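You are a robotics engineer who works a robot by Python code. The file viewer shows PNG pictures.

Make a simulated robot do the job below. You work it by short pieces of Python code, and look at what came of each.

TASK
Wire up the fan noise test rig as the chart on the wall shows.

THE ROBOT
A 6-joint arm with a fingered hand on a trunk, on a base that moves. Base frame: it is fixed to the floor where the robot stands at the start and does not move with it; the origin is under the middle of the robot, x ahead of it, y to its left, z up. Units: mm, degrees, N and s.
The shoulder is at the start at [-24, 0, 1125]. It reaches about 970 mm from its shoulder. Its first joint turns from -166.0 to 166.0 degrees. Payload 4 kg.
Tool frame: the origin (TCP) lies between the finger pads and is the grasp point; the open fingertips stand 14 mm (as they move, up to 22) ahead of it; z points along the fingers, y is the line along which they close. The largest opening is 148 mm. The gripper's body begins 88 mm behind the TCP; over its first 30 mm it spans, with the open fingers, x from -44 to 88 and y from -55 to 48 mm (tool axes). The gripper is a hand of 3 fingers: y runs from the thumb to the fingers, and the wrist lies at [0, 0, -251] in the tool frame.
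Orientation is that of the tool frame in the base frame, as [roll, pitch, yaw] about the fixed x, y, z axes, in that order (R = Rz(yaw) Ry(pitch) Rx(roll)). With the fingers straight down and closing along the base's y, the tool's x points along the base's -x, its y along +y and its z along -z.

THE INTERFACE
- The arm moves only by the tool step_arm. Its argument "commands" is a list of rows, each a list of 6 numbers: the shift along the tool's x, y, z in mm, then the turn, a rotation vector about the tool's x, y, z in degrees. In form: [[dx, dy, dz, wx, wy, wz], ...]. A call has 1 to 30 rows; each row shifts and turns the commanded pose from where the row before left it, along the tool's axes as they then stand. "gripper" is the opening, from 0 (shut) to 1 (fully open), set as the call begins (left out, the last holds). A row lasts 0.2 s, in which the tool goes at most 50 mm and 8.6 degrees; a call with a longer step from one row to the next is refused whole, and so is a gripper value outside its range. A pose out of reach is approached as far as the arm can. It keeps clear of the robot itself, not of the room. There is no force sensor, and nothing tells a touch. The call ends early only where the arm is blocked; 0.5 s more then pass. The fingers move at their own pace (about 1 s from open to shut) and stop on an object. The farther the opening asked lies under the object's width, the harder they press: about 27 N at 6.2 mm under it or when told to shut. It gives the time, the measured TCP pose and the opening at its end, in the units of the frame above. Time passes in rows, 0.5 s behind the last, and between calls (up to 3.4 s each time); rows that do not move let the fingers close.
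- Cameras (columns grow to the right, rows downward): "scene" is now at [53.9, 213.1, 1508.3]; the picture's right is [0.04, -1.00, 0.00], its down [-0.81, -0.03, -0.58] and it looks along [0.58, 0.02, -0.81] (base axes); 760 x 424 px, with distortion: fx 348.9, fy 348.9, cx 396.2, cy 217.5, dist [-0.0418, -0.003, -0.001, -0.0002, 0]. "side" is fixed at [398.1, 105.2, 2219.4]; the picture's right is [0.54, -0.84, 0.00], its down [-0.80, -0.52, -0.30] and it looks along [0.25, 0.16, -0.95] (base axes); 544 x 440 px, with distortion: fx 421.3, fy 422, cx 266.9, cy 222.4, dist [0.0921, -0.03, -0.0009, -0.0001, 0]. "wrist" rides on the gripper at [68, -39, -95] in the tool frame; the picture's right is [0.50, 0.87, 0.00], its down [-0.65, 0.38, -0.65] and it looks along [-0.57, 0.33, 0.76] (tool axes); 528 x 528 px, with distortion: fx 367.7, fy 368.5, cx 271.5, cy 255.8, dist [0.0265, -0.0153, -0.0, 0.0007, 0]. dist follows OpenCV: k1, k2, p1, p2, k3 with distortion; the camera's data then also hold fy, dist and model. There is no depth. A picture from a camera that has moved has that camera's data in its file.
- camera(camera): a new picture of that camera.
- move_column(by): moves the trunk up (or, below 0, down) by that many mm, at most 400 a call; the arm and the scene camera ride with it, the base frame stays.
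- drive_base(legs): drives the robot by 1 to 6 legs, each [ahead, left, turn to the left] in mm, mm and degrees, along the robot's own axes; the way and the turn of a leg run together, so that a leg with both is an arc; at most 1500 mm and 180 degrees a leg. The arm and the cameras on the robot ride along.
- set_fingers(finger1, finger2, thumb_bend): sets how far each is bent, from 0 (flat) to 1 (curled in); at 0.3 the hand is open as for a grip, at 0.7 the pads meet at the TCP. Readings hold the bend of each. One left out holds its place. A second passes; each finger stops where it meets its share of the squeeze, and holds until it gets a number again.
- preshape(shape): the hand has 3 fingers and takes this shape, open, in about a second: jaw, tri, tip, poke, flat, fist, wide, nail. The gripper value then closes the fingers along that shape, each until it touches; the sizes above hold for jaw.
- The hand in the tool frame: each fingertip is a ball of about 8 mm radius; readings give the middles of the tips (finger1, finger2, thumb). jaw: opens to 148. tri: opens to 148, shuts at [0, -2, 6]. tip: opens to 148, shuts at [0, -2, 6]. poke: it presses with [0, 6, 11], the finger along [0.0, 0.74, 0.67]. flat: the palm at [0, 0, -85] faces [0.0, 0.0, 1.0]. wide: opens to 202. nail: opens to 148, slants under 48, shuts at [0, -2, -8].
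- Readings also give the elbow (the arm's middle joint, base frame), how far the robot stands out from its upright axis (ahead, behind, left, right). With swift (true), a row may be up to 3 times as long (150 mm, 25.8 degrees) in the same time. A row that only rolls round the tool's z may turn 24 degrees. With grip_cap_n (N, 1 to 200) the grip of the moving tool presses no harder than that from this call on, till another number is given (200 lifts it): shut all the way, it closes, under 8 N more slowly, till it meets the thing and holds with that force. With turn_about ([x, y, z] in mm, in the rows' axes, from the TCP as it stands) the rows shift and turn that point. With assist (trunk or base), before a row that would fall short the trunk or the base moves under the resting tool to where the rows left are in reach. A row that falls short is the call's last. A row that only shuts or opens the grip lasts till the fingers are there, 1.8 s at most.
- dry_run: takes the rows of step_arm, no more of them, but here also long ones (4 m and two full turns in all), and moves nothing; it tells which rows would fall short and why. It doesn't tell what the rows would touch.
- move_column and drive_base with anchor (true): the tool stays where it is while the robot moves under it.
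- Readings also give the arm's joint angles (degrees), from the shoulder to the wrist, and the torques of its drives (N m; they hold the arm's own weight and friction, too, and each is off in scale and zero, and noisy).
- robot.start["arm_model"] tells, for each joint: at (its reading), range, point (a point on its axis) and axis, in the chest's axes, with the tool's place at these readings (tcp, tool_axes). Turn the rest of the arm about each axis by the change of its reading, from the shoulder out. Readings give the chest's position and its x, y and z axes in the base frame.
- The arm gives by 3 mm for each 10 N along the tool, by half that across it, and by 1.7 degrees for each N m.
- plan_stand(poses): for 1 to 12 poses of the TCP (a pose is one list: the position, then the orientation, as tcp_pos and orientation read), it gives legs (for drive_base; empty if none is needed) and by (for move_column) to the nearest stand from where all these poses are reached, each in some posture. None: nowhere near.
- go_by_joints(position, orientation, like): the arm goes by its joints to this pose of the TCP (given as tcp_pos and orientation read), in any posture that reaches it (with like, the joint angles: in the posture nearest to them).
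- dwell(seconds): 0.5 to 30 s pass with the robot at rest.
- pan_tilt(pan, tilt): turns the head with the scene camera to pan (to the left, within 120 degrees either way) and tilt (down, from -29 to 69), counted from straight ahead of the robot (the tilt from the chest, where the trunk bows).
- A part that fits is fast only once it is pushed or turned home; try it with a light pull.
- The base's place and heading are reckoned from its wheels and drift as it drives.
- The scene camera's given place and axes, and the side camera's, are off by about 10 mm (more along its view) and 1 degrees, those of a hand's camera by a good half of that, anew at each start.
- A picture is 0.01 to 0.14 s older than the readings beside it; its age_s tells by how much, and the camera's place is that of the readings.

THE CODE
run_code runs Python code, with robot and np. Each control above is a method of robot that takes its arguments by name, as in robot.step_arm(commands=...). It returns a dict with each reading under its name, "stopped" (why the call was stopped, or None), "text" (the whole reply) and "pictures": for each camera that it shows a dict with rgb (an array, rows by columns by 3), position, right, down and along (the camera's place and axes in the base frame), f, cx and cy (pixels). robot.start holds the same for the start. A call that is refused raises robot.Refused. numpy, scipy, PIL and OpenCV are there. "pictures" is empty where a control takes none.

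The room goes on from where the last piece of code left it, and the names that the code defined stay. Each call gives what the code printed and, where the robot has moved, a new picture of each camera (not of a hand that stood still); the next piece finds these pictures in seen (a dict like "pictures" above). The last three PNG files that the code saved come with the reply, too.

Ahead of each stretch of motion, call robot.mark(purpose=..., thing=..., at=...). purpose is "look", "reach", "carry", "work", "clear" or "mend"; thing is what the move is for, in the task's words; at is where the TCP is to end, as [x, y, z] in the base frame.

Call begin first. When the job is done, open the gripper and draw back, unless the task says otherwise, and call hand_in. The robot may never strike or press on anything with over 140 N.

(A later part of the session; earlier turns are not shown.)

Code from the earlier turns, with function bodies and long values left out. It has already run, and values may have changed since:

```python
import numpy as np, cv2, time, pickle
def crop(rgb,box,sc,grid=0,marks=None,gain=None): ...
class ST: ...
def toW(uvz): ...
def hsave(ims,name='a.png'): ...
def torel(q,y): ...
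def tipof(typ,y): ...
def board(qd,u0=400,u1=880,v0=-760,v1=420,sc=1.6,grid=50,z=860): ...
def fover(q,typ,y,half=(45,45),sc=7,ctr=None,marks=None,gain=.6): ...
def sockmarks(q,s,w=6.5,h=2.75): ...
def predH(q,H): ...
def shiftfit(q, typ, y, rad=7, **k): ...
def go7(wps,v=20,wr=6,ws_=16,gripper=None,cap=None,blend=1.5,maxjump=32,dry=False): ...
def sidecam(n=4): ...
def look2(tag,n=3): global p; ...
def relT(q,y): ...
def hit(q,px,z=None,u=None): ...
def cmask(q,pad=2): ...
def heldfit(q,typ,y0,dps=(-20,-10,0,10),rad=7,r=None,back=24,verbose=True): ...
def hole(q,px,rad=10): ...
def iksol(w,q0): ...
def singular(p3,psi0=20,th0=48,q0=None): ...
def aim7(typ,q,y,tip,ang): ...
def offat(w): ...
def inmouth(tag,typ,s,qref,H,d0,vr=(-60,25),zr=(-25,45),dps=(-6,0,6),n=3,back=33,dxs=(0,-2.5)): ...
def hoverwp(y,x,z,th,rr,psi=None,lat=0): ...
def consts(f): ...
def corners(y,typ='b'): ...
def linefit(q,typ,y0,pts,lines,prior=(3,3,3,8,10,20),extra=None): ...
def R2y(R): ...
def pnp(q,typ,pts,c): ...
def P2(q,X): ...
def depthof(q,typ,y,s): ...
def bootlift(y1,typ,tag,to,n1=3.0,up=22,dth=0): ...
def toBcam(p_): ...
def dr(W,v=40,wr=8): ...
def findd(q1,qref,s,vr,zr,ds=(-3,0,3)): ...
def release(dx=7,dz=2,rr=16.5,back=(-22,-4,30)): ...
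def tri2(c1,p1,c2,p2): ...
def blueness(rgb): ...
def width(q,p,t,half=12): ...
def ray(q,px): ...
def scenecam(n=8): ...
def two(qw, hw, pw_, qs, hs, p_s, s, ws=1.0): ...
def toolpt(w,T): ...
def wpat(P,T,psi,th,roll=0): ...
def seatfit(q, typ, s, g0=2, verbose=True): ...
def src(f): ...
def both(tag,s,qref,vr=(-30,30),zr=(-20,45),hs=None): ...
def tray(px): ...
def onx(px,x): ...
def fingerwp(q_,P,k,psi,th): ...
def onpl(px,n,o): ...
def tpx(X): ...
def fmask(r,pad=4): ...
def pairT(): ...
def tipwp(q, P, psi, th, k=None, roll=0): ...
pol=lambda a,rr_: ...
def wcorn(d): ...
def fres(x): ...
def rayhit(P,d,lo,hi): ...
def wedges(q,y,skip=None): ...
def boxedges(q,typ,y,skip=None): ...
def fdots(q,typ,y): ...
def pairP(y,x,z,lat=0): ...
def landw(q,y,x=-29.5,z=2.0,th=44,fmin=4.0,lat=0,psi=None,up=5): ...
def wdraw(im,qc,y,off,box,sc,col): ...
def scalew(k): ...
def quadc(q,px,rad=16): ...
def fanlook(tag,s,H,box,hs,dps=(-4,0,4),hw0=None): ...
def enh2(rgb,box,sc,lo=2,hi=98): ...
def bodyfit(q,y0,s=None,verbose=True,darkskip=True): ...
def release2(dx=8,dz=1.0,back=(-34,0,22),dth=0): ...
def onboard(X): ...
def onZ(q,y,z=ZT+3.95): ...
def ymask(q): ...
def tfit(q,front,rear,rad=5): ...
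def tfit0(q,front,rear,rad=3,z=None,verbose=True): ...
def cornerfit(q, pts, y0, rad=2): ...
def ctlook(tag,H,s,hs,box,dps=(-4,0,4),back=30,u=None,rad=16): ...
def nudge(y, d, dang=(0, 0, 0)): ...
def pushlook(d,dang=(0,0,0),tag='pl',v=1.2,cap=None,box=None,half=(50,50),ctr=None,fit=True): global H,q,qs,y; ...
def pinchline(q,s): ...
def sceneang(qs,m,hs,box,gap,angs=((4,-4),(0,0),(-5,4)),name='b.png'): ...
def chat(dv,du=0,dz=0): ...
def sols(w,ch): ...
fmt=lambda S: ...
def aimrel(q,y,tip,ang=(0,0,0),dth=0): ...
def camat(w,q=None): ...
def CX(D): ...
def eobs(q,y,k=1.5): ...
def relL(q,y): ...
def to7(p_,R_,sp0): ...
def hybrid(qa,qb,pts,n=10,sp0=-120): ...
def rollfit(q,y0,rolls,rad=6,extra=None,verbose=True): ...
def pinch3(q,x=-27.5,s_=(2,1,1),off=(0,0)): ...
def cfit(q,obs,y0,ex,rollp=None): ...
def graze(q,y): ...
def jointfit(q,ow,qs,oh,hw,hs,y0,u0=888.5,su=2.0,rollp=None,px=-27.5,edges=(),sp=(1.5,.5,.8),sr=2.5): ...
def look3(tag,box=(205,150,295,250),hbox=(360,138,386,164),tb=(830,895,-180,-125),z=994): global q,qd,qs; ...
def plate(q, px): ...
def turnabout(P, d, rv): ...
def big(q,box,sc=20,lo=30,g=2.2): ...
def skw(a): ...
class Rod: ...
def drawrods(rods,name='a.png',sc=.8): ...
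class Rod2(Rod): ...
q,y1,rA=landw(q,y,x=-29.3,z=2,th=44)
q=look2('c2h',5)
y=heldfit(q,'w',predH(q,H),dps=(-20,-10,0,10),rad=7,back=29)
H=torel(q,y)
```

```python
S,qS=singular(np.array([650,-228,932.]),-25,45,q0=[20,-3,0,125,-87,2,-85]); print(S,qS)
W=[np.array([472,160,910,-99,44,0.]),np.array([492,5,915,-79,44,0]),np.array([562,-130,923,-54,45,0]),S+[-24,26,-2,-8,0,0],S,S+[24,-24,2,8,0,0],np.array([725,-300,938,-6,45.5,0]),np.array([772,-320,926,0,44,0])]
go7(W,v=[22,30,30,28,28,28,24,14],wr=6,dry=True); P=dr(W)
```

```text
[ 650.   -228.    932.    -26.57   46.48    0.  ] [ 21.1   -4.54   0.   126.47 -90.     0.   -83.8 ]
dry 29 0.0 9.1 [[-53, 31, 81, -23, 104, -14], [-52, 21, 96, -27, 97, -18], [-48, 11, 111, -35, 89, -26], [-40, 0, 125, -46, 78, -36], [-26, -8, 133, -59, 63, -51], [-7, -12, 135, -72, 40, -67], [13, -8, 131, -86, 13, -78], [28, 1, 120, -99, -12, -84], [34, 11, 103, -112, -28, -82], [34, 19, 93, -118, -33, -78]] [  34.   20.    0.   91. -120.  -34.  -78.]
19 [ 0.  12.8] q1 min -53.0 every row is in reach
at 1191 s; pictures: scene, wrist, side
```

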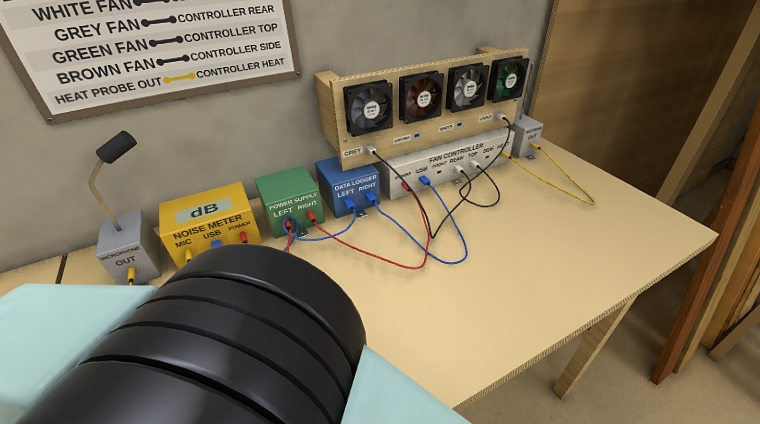

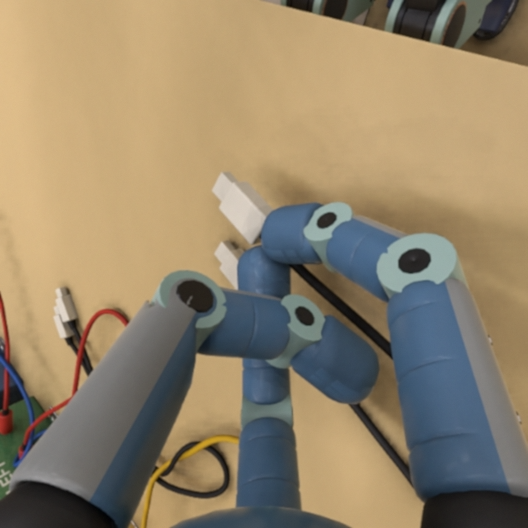

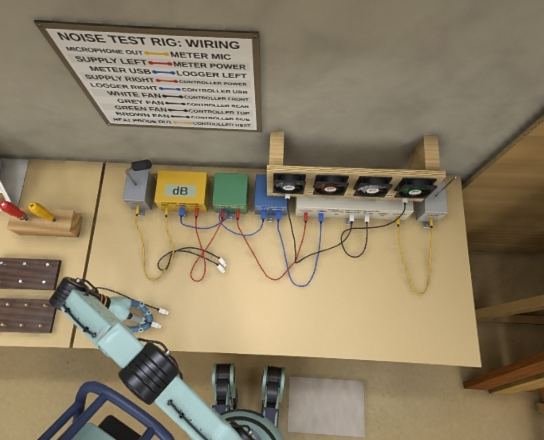

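```python
qs0=scenecam(12); print(qs0['position'],qs0['along'])
crop(qs0['rgb'],(380,100,530,200),10,grid=10,gain=1.0).save('b.png')
hsF=hole(qs0,(438.6,171.5),4); print(hsF)
robot.mark(purpose="carry", thing=ST.thing, at=list(np.round(toW(W[-1][:3]),0)))
r=go7(W,v=[18,24,24,24,24,24,20,12],wr=5)
q=look2('c2s',5); y=heldfit(q,'w',predH(q,H),dps=(-15,-7,0,7,15),rad=7,back=29); H=torel(q,y)
qd=sidecam(8); board(qd,390,900,-620,400,1.7,50,z=860).save('c.png')
crop(q['rgb'],(130,80,330,280),4,grid=20).save('a.png')
```

```text
[ 162.4  256.9 1348.5] [ 0.77  0.01 -0.64]
[438.61 171.53]
t 1199.4 35 rows; at [ 772. -320.  926.    0.   44.    0.] -120.0 err [-0.3  -1.33 -1.65  0.12  0.   -0.  ] q [34.6, 20.2, 0.0, 90.7, -119.1, -34.2, -78.5]
flat [ 812.52 -322.24  913.97    0.58    8.28    3.25] +- [0.23 0.24 0.33 0.65 0.99 0.56] n 83 med 0.08
score 41.9 [[-30.1, -6.8, 4.6], [-29.9, 8.1, 2.1], [-75.2, 1.9, 22.0]] th_eff 35.7
at 1199 s; pictures: scene, wrist, side, b.png, c.png, a.png
```

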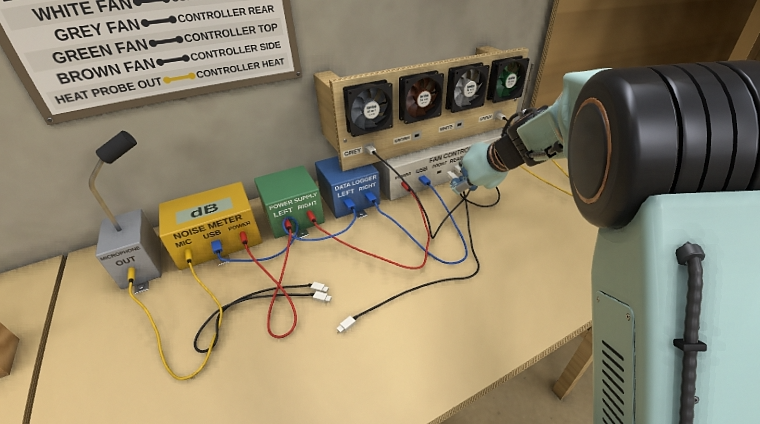

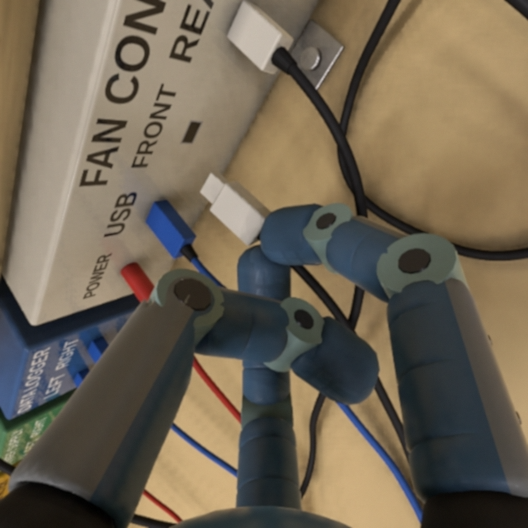

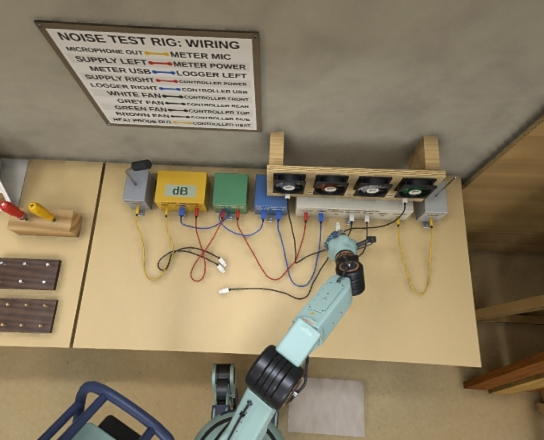

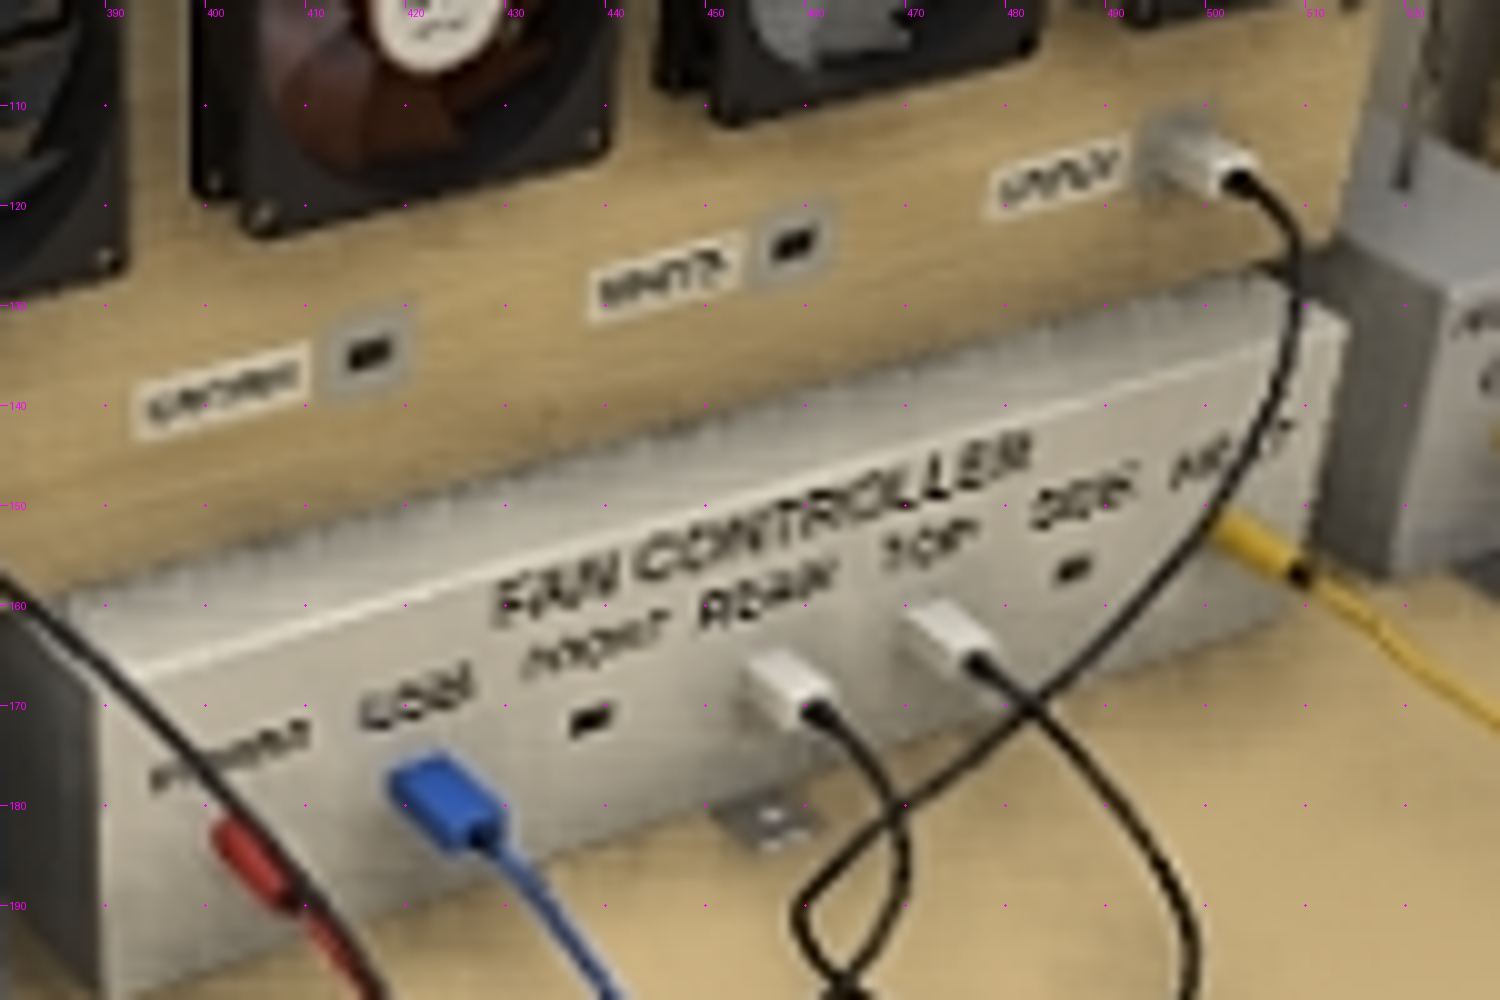

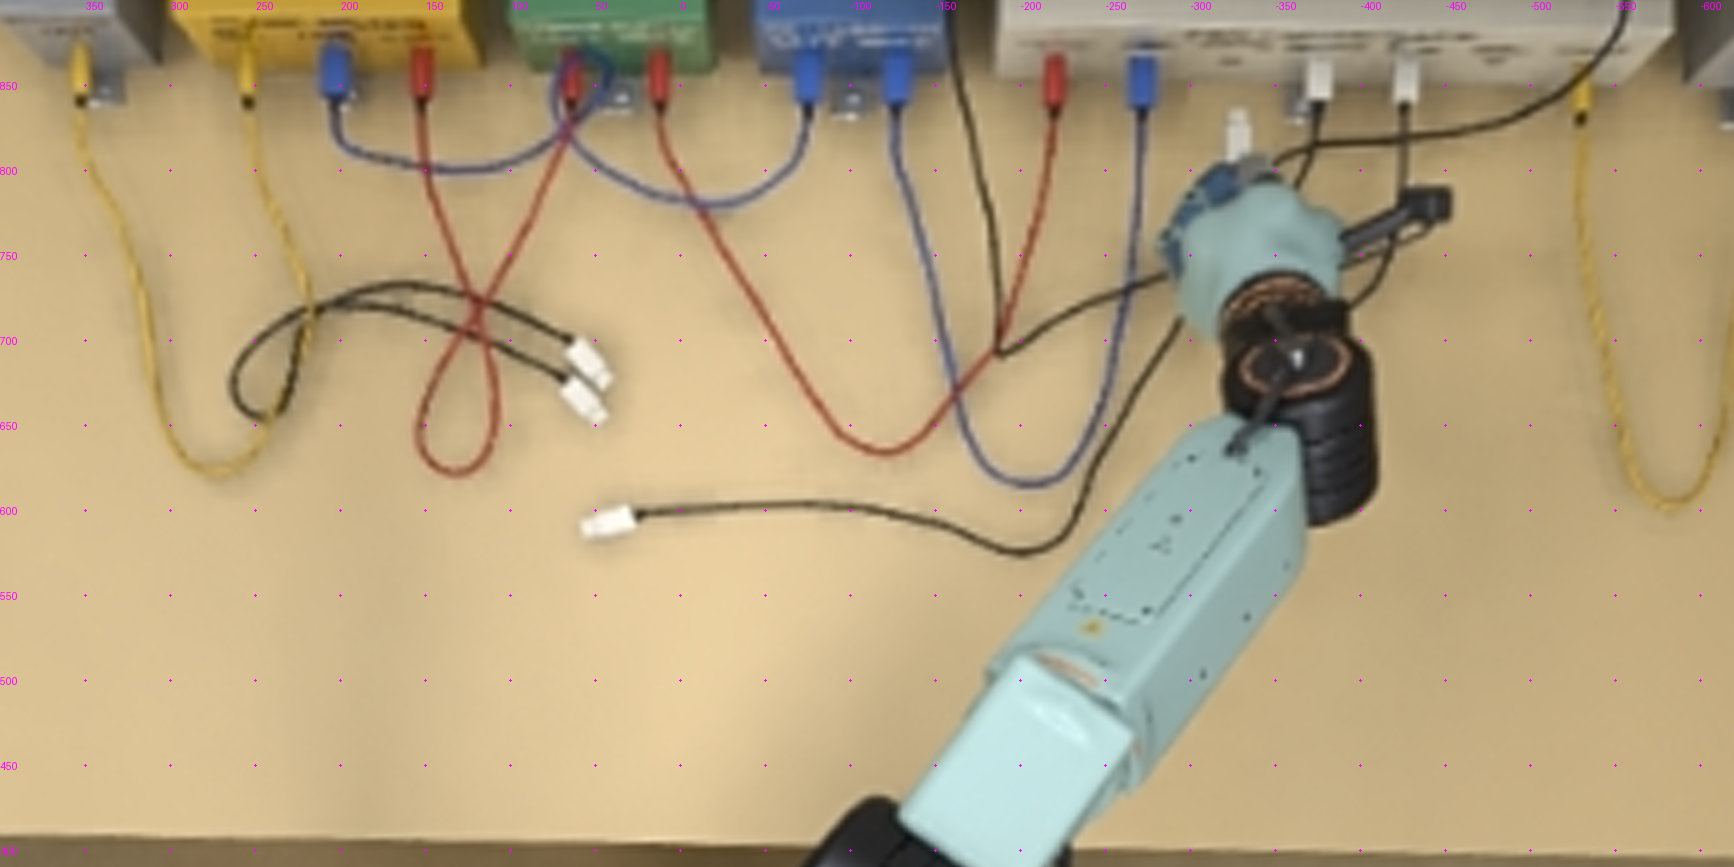

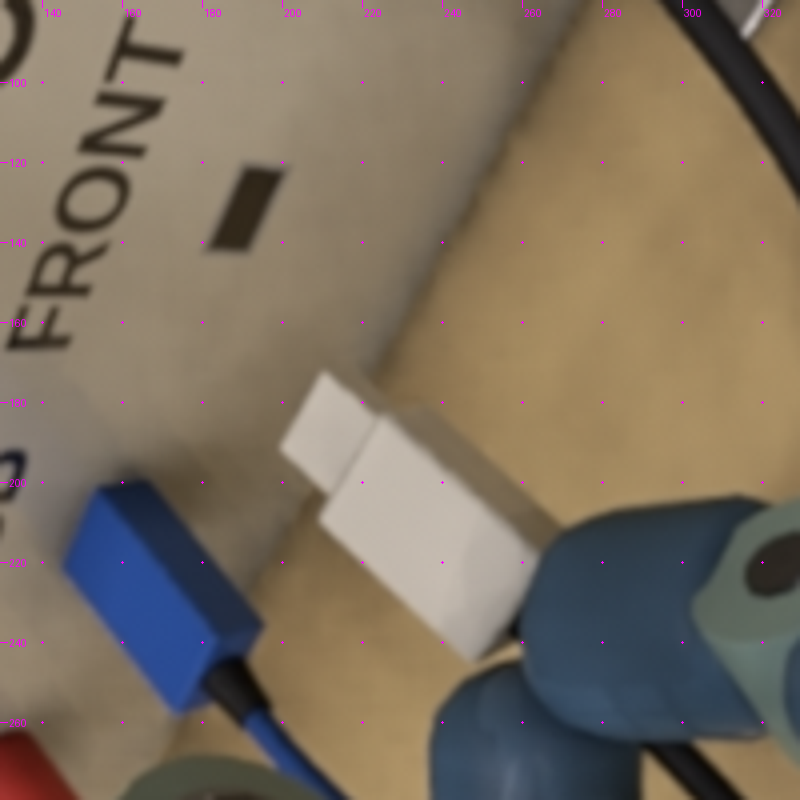

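```python
h,n=quadc(q,(191,131.6),16); s=hit(q,h,u=853.0); print(h,n,s)
hs=hsF; ST.box=(428,160,455,185)
w=aimrel(q,y,s+[-9,0,0.3],(0,1,0)); print(w)
r=go7([w],v=6,wr=3)
q,y,qs,s=ctlook('cf9',H,s,hs,ST.box,back=29); H=torel(q,y)
```

```text
[191.15 131.87] 215 [ 853.   -321.99  899.97]
[ 796.77 -318.42  917.15   -0.64   36.75   -3.3 ]
t 1200.8 6 rows; at [ 796.77 -318.42  917.15   -0.64   36.75   -3.3 ] -120.0 err [ 0.15 -2.09 -1.43 -0.24 -0.25 -0.1 ] q [30.3, 24.2, 0.0, 80.9, -142.7, -35.1, -55.2]
flat [ 834.96 -320.45  899.62   -0.2     0.41    0.28] +- [0.19 0.23 0.37 0.57 0.97 0.57] n 79 med 0.06
score 39.8 [[-30.0, -7.0, 4.2], [-29.7, 7.9, 1.6], [-75.2, 2.0, 21.3]] th_eff 36.3
hole px [199.2 168.3] 451 s [ 853.  -318.6  893.8]
tip-socket [-9.67 -1.86  5.85]
at 1201 s; pictures: scene, wrist, side, a.png
```

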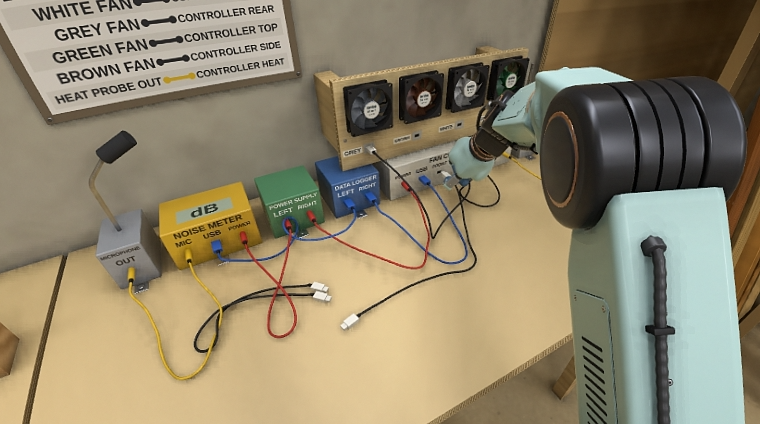

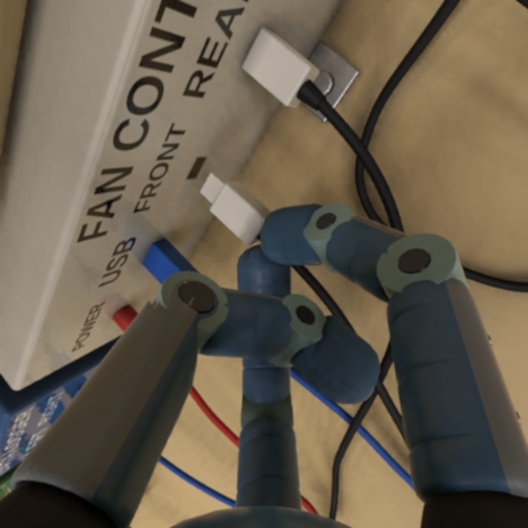

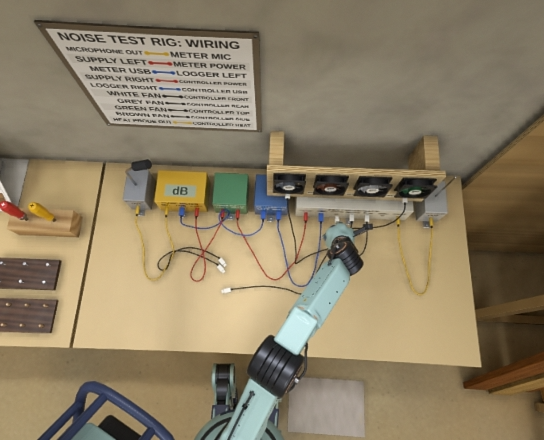

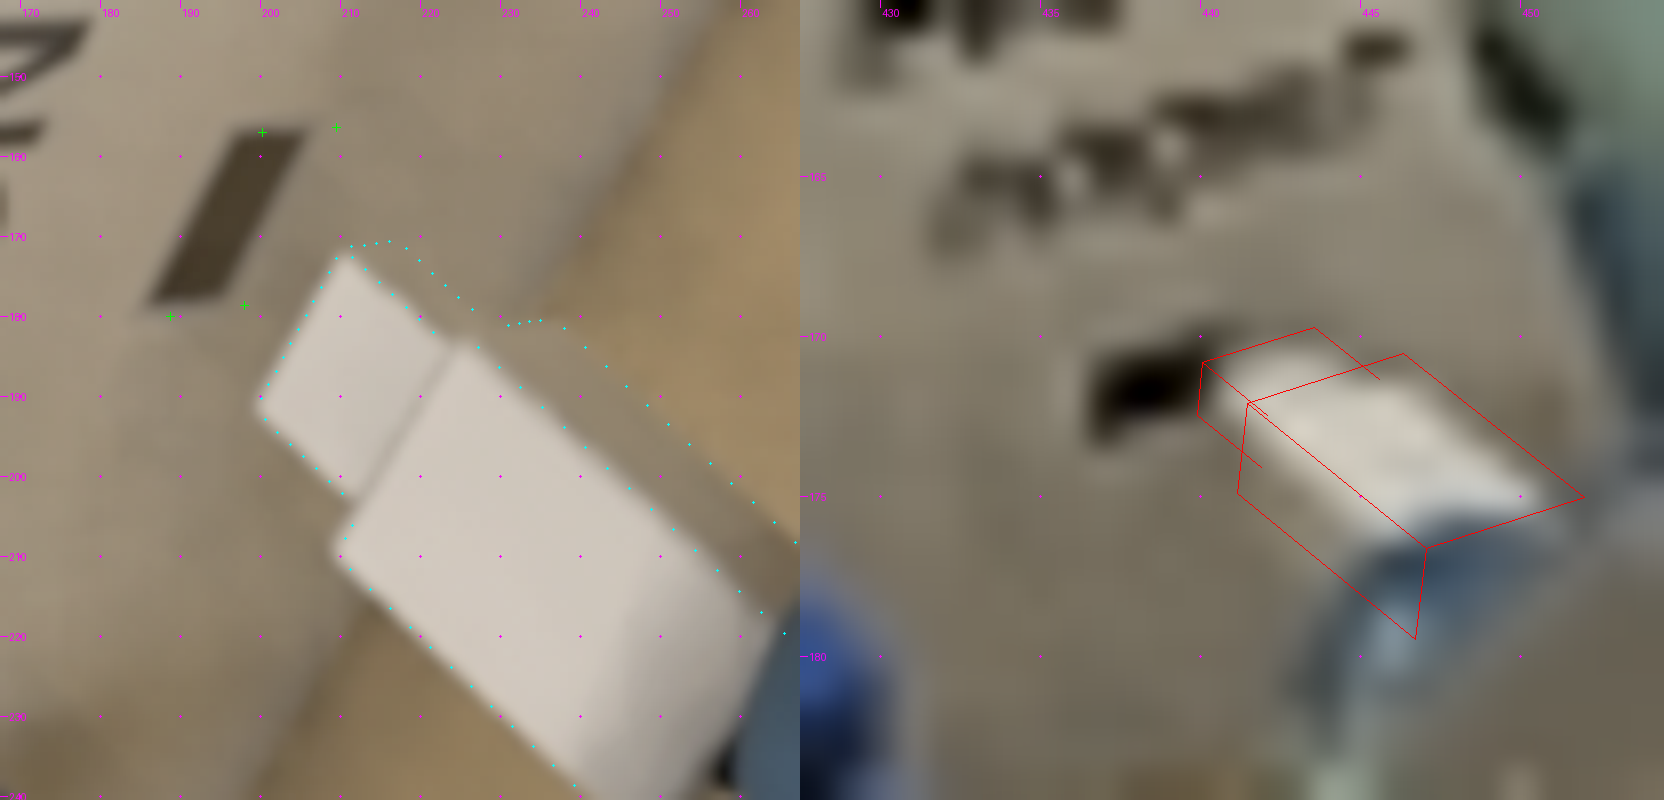

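```python
h,n=quadc(q,(195.6,167.6),16); print(h,n)
qsb=toBcam(qs); ims=[]
for u_ in (851.5,853.5,855.5):
    s=hit(q,h,u=u_); print(u_,np.round(s,2),np.round(tipof('w',y)-s,2))
    ims.append(wdraw(crop(qs['rgb'],(432,164,454,182),28,grid=5,gain=1.0),qsb,y,hs-P2(qsb,s),(432,164,454,182),28,(255,0,0)))
hsave(ims,'a.png')
s=hit(q,h,u=853.0)
fover(q,'w',y,half=(40,40),sc=10,ctr=(215,185),marks=sockmarks(q,s,5.85,3),gain=.8).save('b.png')
# seated REAR plug as a depth reference
yR=np.r_[853,-371,899,0,0,0.]; print(P2(q,yR[:3]))
yR=shiftfit(q,'w',yR,rad=10,sig=(5,5,5,.5,.5,.5),pxskip=cmask(q)); fover(q,'w',yR,half=(50,50),sc=8).save('c.png')
```

```text
[196.13 167.57] 197
851.5 [ 851.5  -320.58  898.56] [-8.17  0.09  1.12]
853.5 [ 853.5  -318.72  895.34] [-10.17  -1.76   4.35]
855.5 [ 855.5  -316.87  892.11] [-12.17  -3.62   7.57]
[254.07  41.16]
flat [ 856.9  -368.82  894.82   -0.35    0.24    0.07] +- [0.24 0.07 0.38 0.19 0.48 0.37] n 70 med 0.19
at 1201 s; pictures: a.png, b.png, c.png
```

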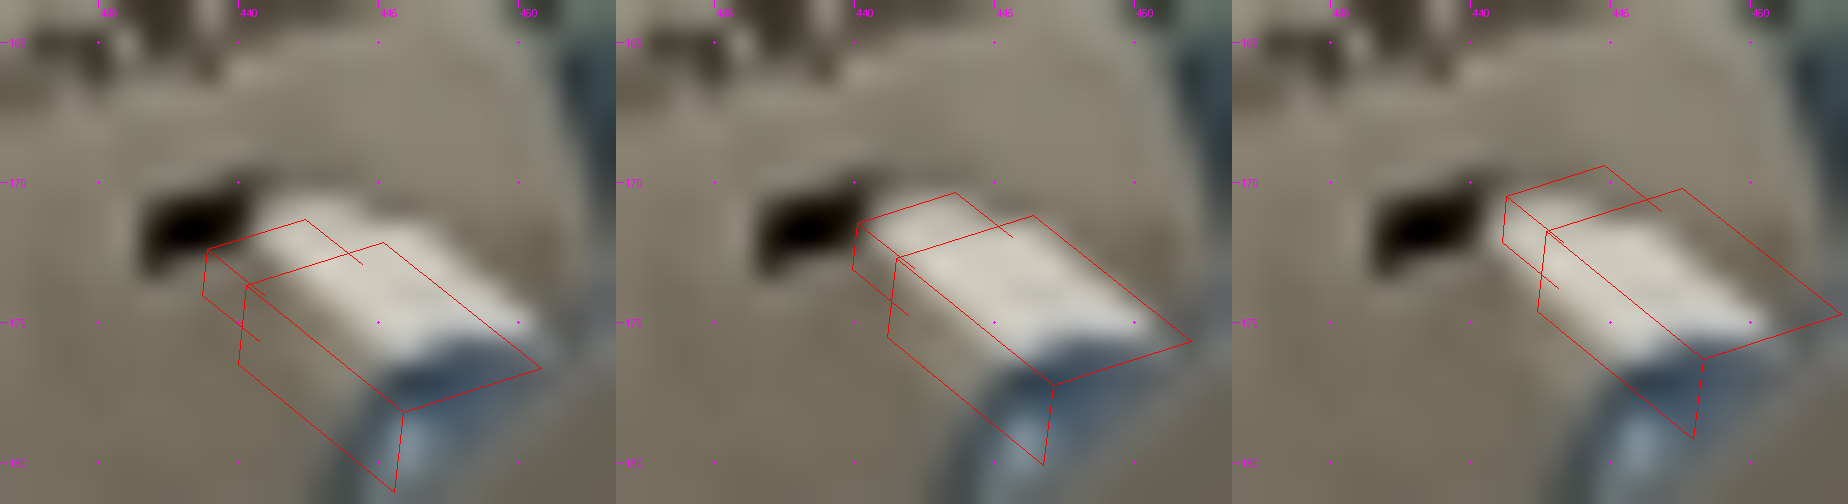

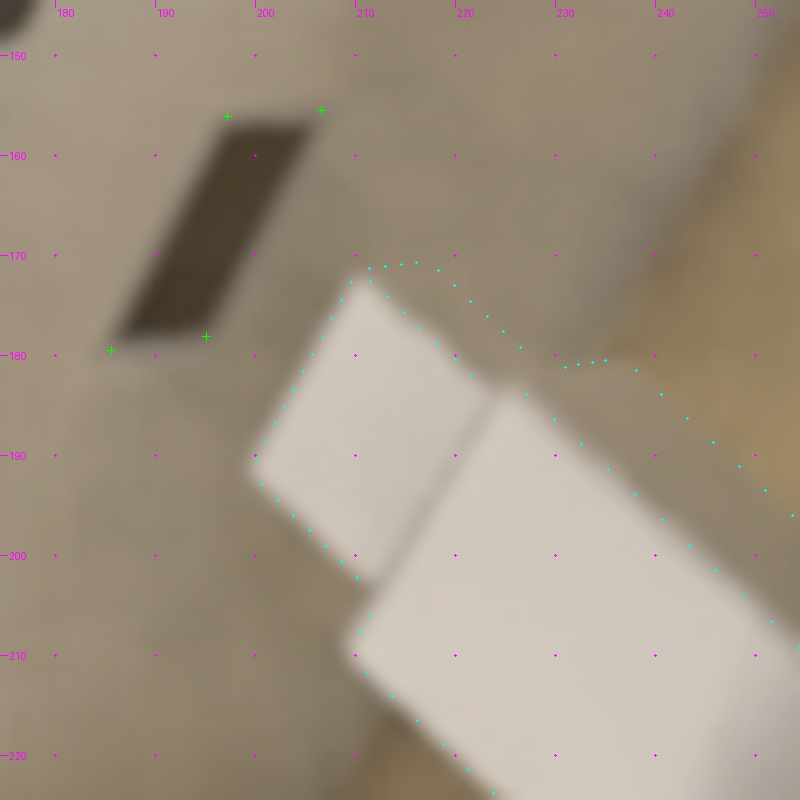

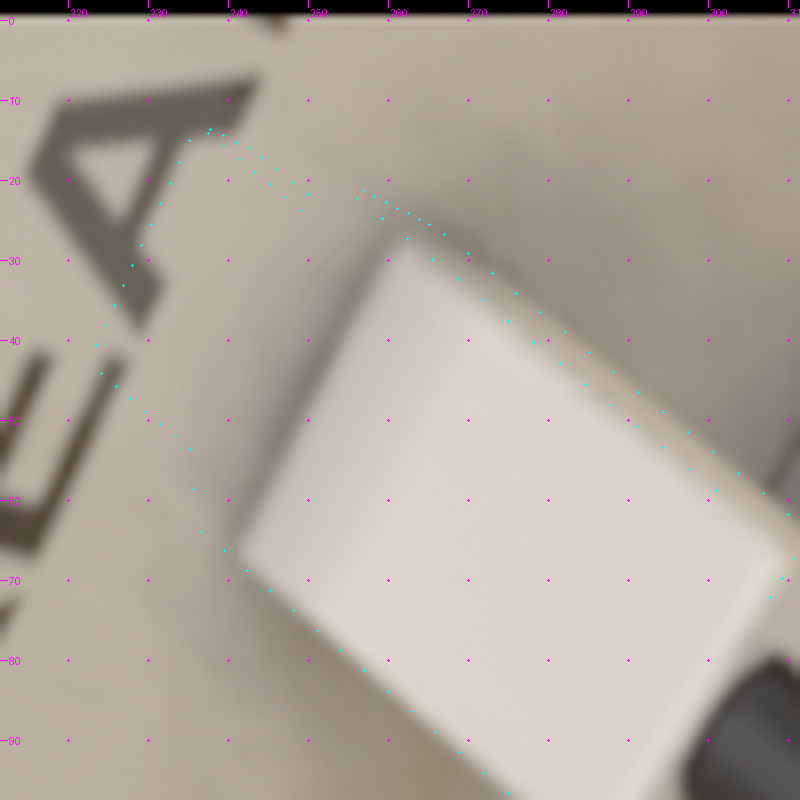

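```python
s=hit(q,h,u=853.4); d=s+[-2.6,0,0.2]-tipof('w',y); print(d)
r=go7([nudge(y,d,(0.2,0.6,-0.2))],v=3,wr=2); rB=r
q=look2('cf2',5); y=heldfit(q,'w',predH(q,H),dps=(-4,0,4),rad=4,back=29); H=torel(q,y); qs=scenecam(10); qsb=toBcam(qs)
print(tipof('w',y)-s)
hsave([fover(q,'w',y,half=(40,40),sc=10,ctr=(215,190),marks=sockmarks(q,s,5.6,2.8),gain=.8),wdraw(crop(qs['rgb'],(430,162,454,184),34,grid=5,gain=1.0),qsb,y,hs-P2(qsb,s),(430,162,454,184),34,(255,0,0))],'a.png')
```

```text
[ 7.47  1.67 -3.98]
t 1201.9 4 rows; at [ 804.08 -316.88  912.68   -0.44   37.35   -3.5 ] -120.0 err [-0.95 -1.34 -1.    0.06 -0.35  0.  ] q [29.8, 25.0, 0.0, 80.3, -142.2, -34.4, -55.9]
flat [ 842.42 -319.78  896.24   -0.28    1.81   -0.11] +- [0.2  0.23 0.38 0.63 1.07 0.57] n 80 med 0.07
score 40.6 [[-30.1, -6.7, 4.2], [-30.0, 8.2, 1.7], [-75.1, 1.7, 22.1]] th_eff 35.5
[-2.61 -1.01  1.  ]
at 1202 s; pictures: scene, wrist, side, a.png
```

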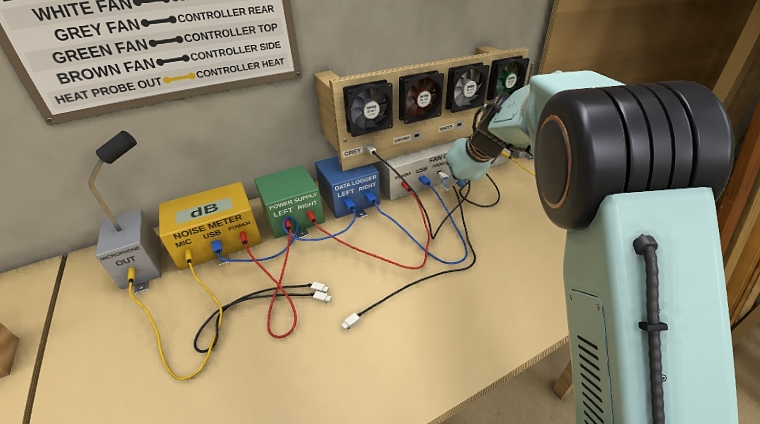

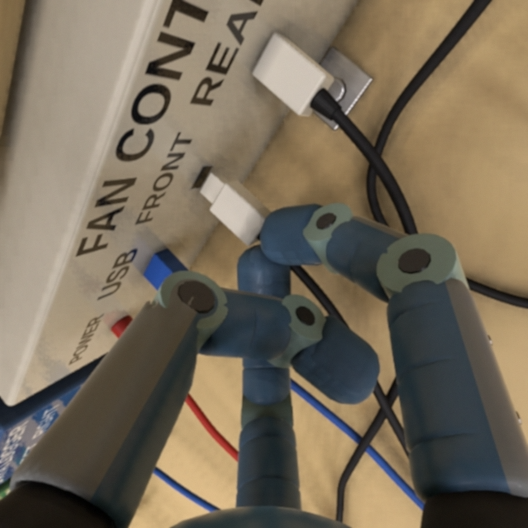

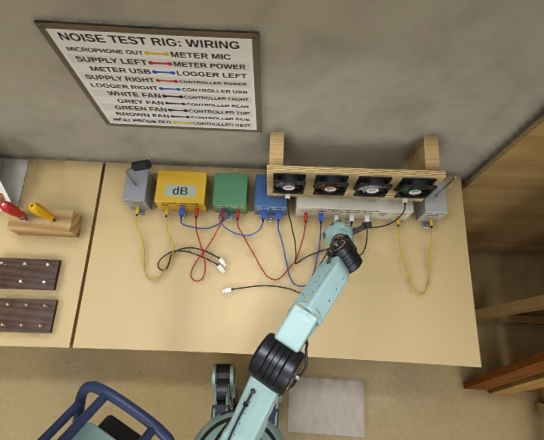

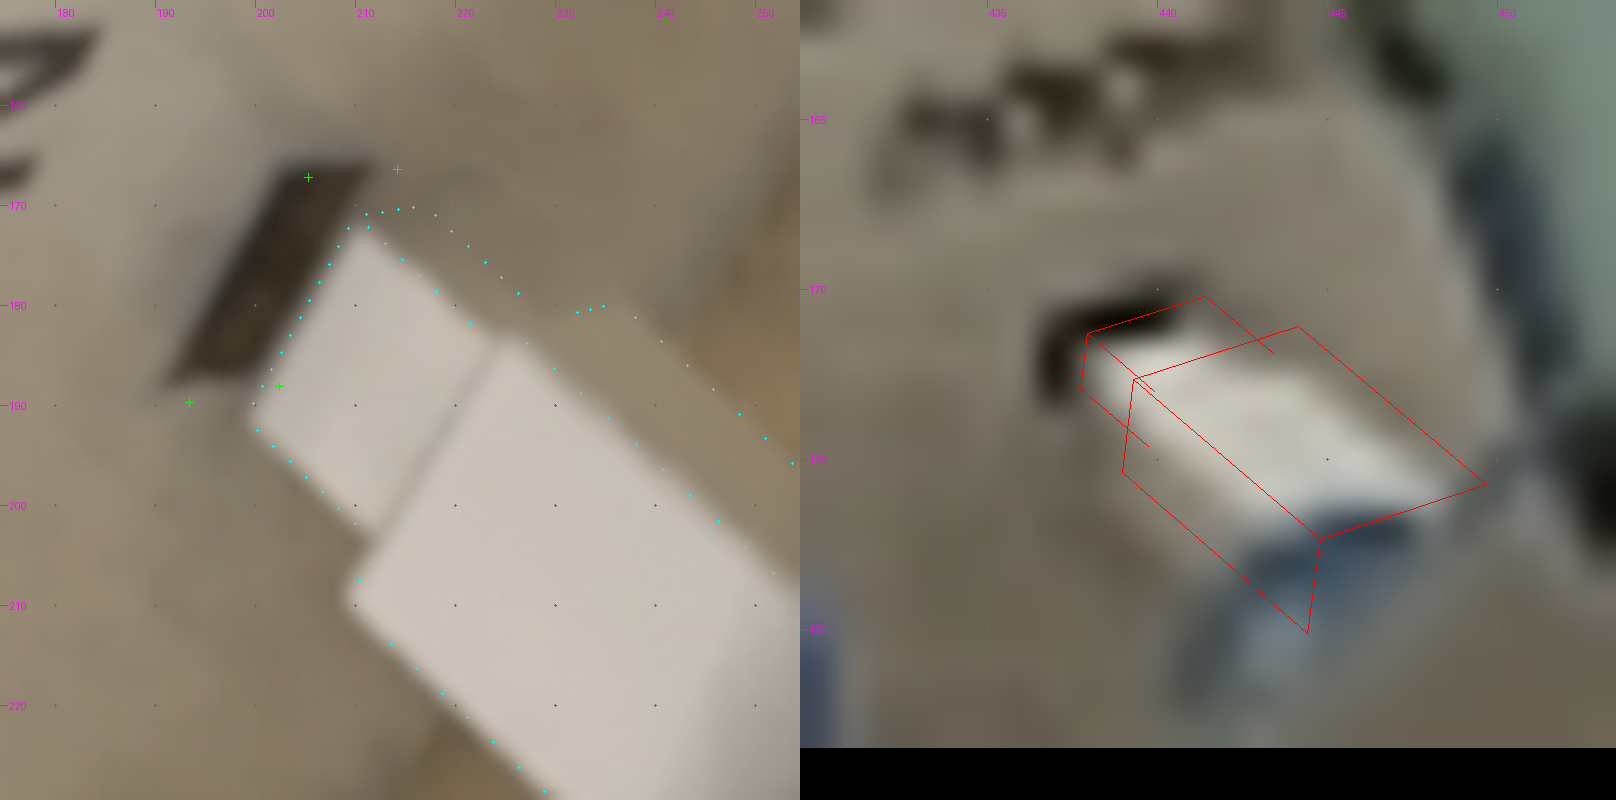

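```python
h=np.array([201.5,176.7]); ims=[]; bx=(433,166,451,181)
for u_ in (852.5,853.5,854.5):
    s=hit(q,h,u=u_); print(u_,np.round(s,2),np.round(tipof('w',y)-s,2))
    ims.append(wdraw(crop(qs['rgb'],bx,34,grid=5,gain=1.0),qsb,y,hs-P2(qsb,s),bx,34,(255,0,0)))
hsave(ims,'a.png')
```

```text
852.5 [ 852.5  -320.63  899.08] [-1.71  0.81 -2.58]
853.5 [ 853.5  -319.64  897.4 ] [-2.71 -0.18 -0.89]
854.5 [ 854.5  -318.65  895.71] [-3.71 -1.17  0.79]
at 1202 s; pictures: a.png
```

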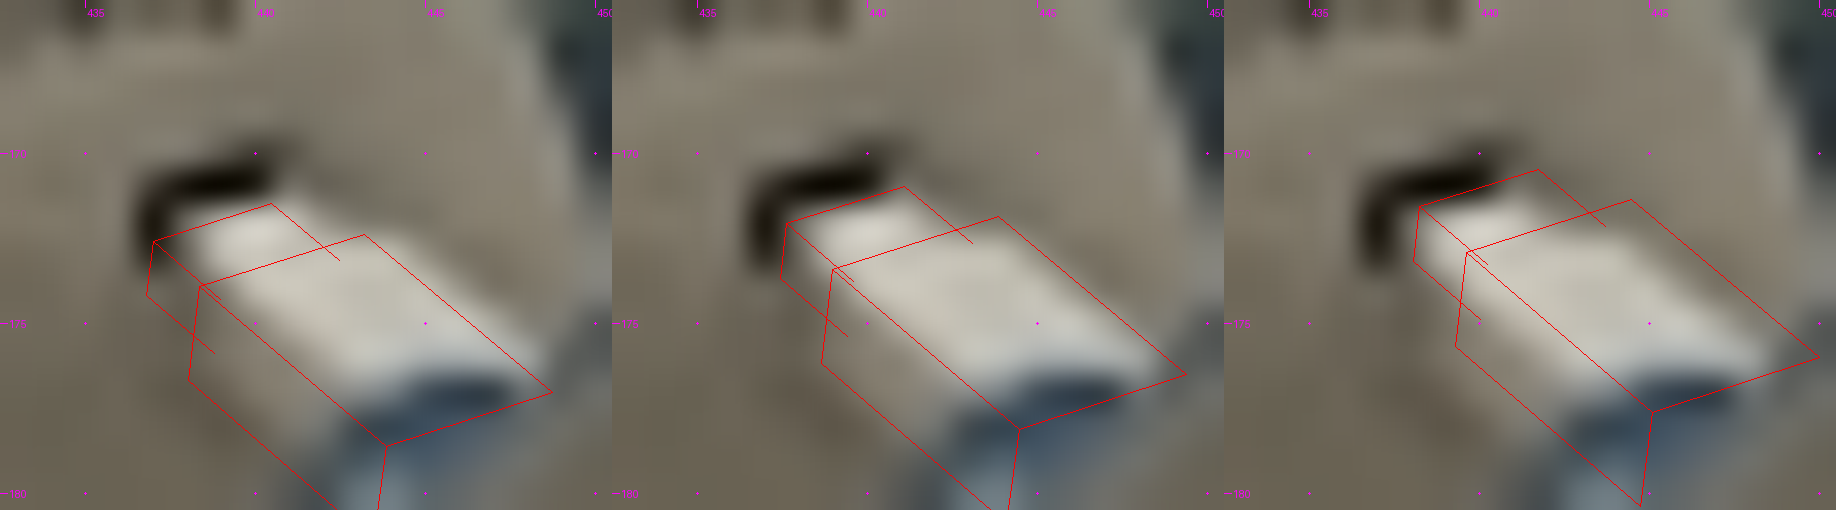

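```python
s=hit(q,h,u=853.3); print(tipof('w',y)-s)
robot.mark(purpose="work", thing=ST.thing, at=list(np.round(toW(ST.w[:3]+[14,0,1]),0)))
r=go7([ST.w+[1.0,0,1.4,0,0,0]],v=1.2,blend=.5,cap=20); rB=r
r=pushlook((4.5,0,0.1),tag='cfp1')
```

```text
[-2.51  0.02 -1.23]
t 1203.0 3 rows; at [ 805.08 -316.88  914.08   -0.44   37.35   -3.5 ] -120.0 err [-0.65 -0.93  1.01  0.06 -0.45 -0.1 ] q [29.8, 25.1, 0.0, 79.9, -142.5, -34.6, -55.5]
t 1204.3 5 rows; at [ 809.58 -316.88  914.18   -0.44   37.35   -3.5 ] -120.0 err [-1.5  -1.83 -1.09  0.06 -0.45 -0.1 ] q [29.6, 25.6, 0.0, 79.1, -142.9, -34.8, -54.9]
F [ 3.  -0.2 -0.2] [[7.2, 1.9, -1.0], [-7.8, 2.7, 0.4]]
[ 844.2 -320.9  899.6   -2.8    5.1   -0.3] [[-28.5, -7.0, 4.8], [-29.1, 7.9, 2.3]] body-socket [-9.1 -1.1  1.9]
at 1204 s; pictures: scene, wrist, side, a.png
```

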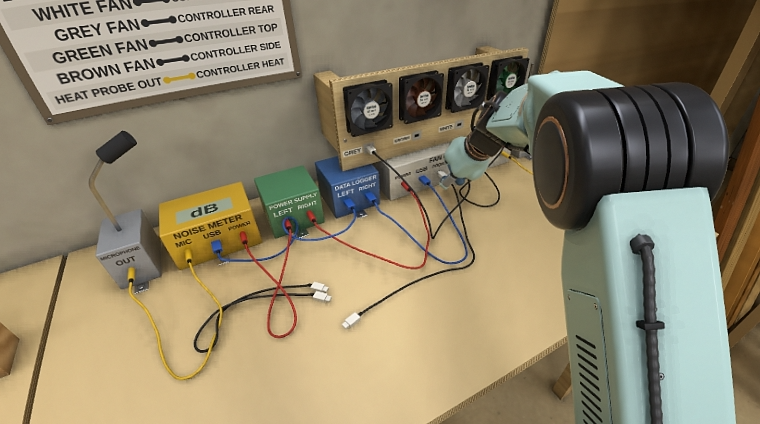

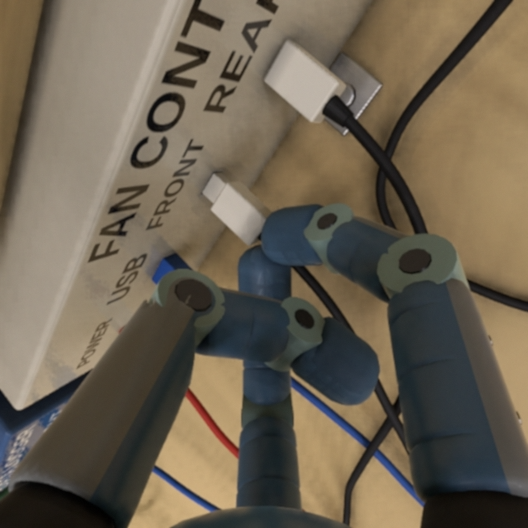

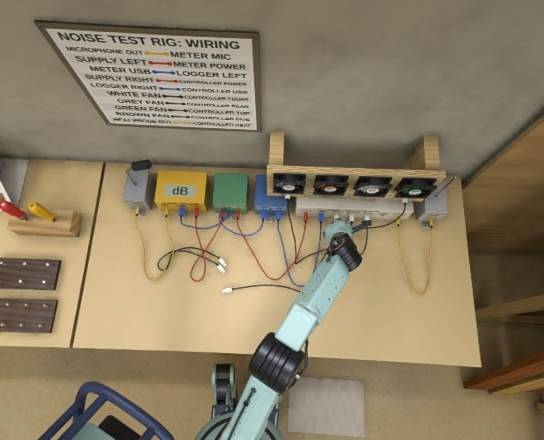

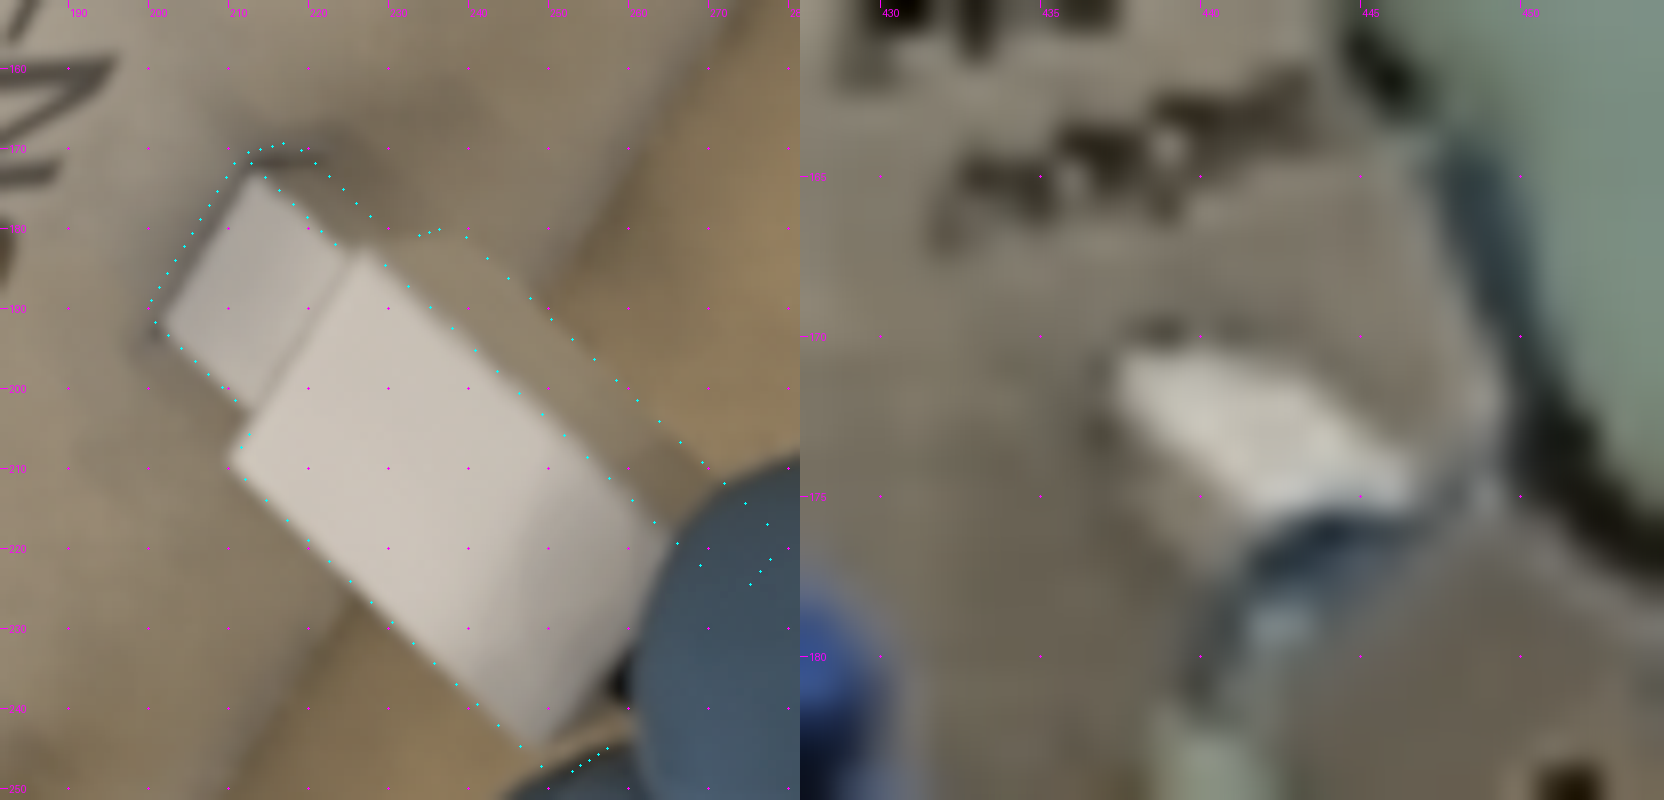

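```python
r=pushlook((4.5,-0.2,0.6),tag='cfp2')
```

```text
t 1205.6 5 rows; at [ 814.08 -317.08  914.78   -0.44   37.35   -3.5 ] -120.0 err [-2.54 -1.71 -1.28  0.06 -0.55  0.  ] q [29.4, 25.9, 0.0, 78.2, -143.7, -35.1, -54.0]
F [ 8.5 -0.3 -1. ] [[7.1, 4.0, 0.4], [-6.6, 4.0, 0.7]]
[ 846.1 -321.8  899.8   -3.7    7.8   -0.9] [[-27.6, -6.9, 4.0], [-28.4, 6.8, 3.2]] body-socket [-7.2 -2.   2.1]
at 1206 s; pictures: scene, wrist, side, a.png
```

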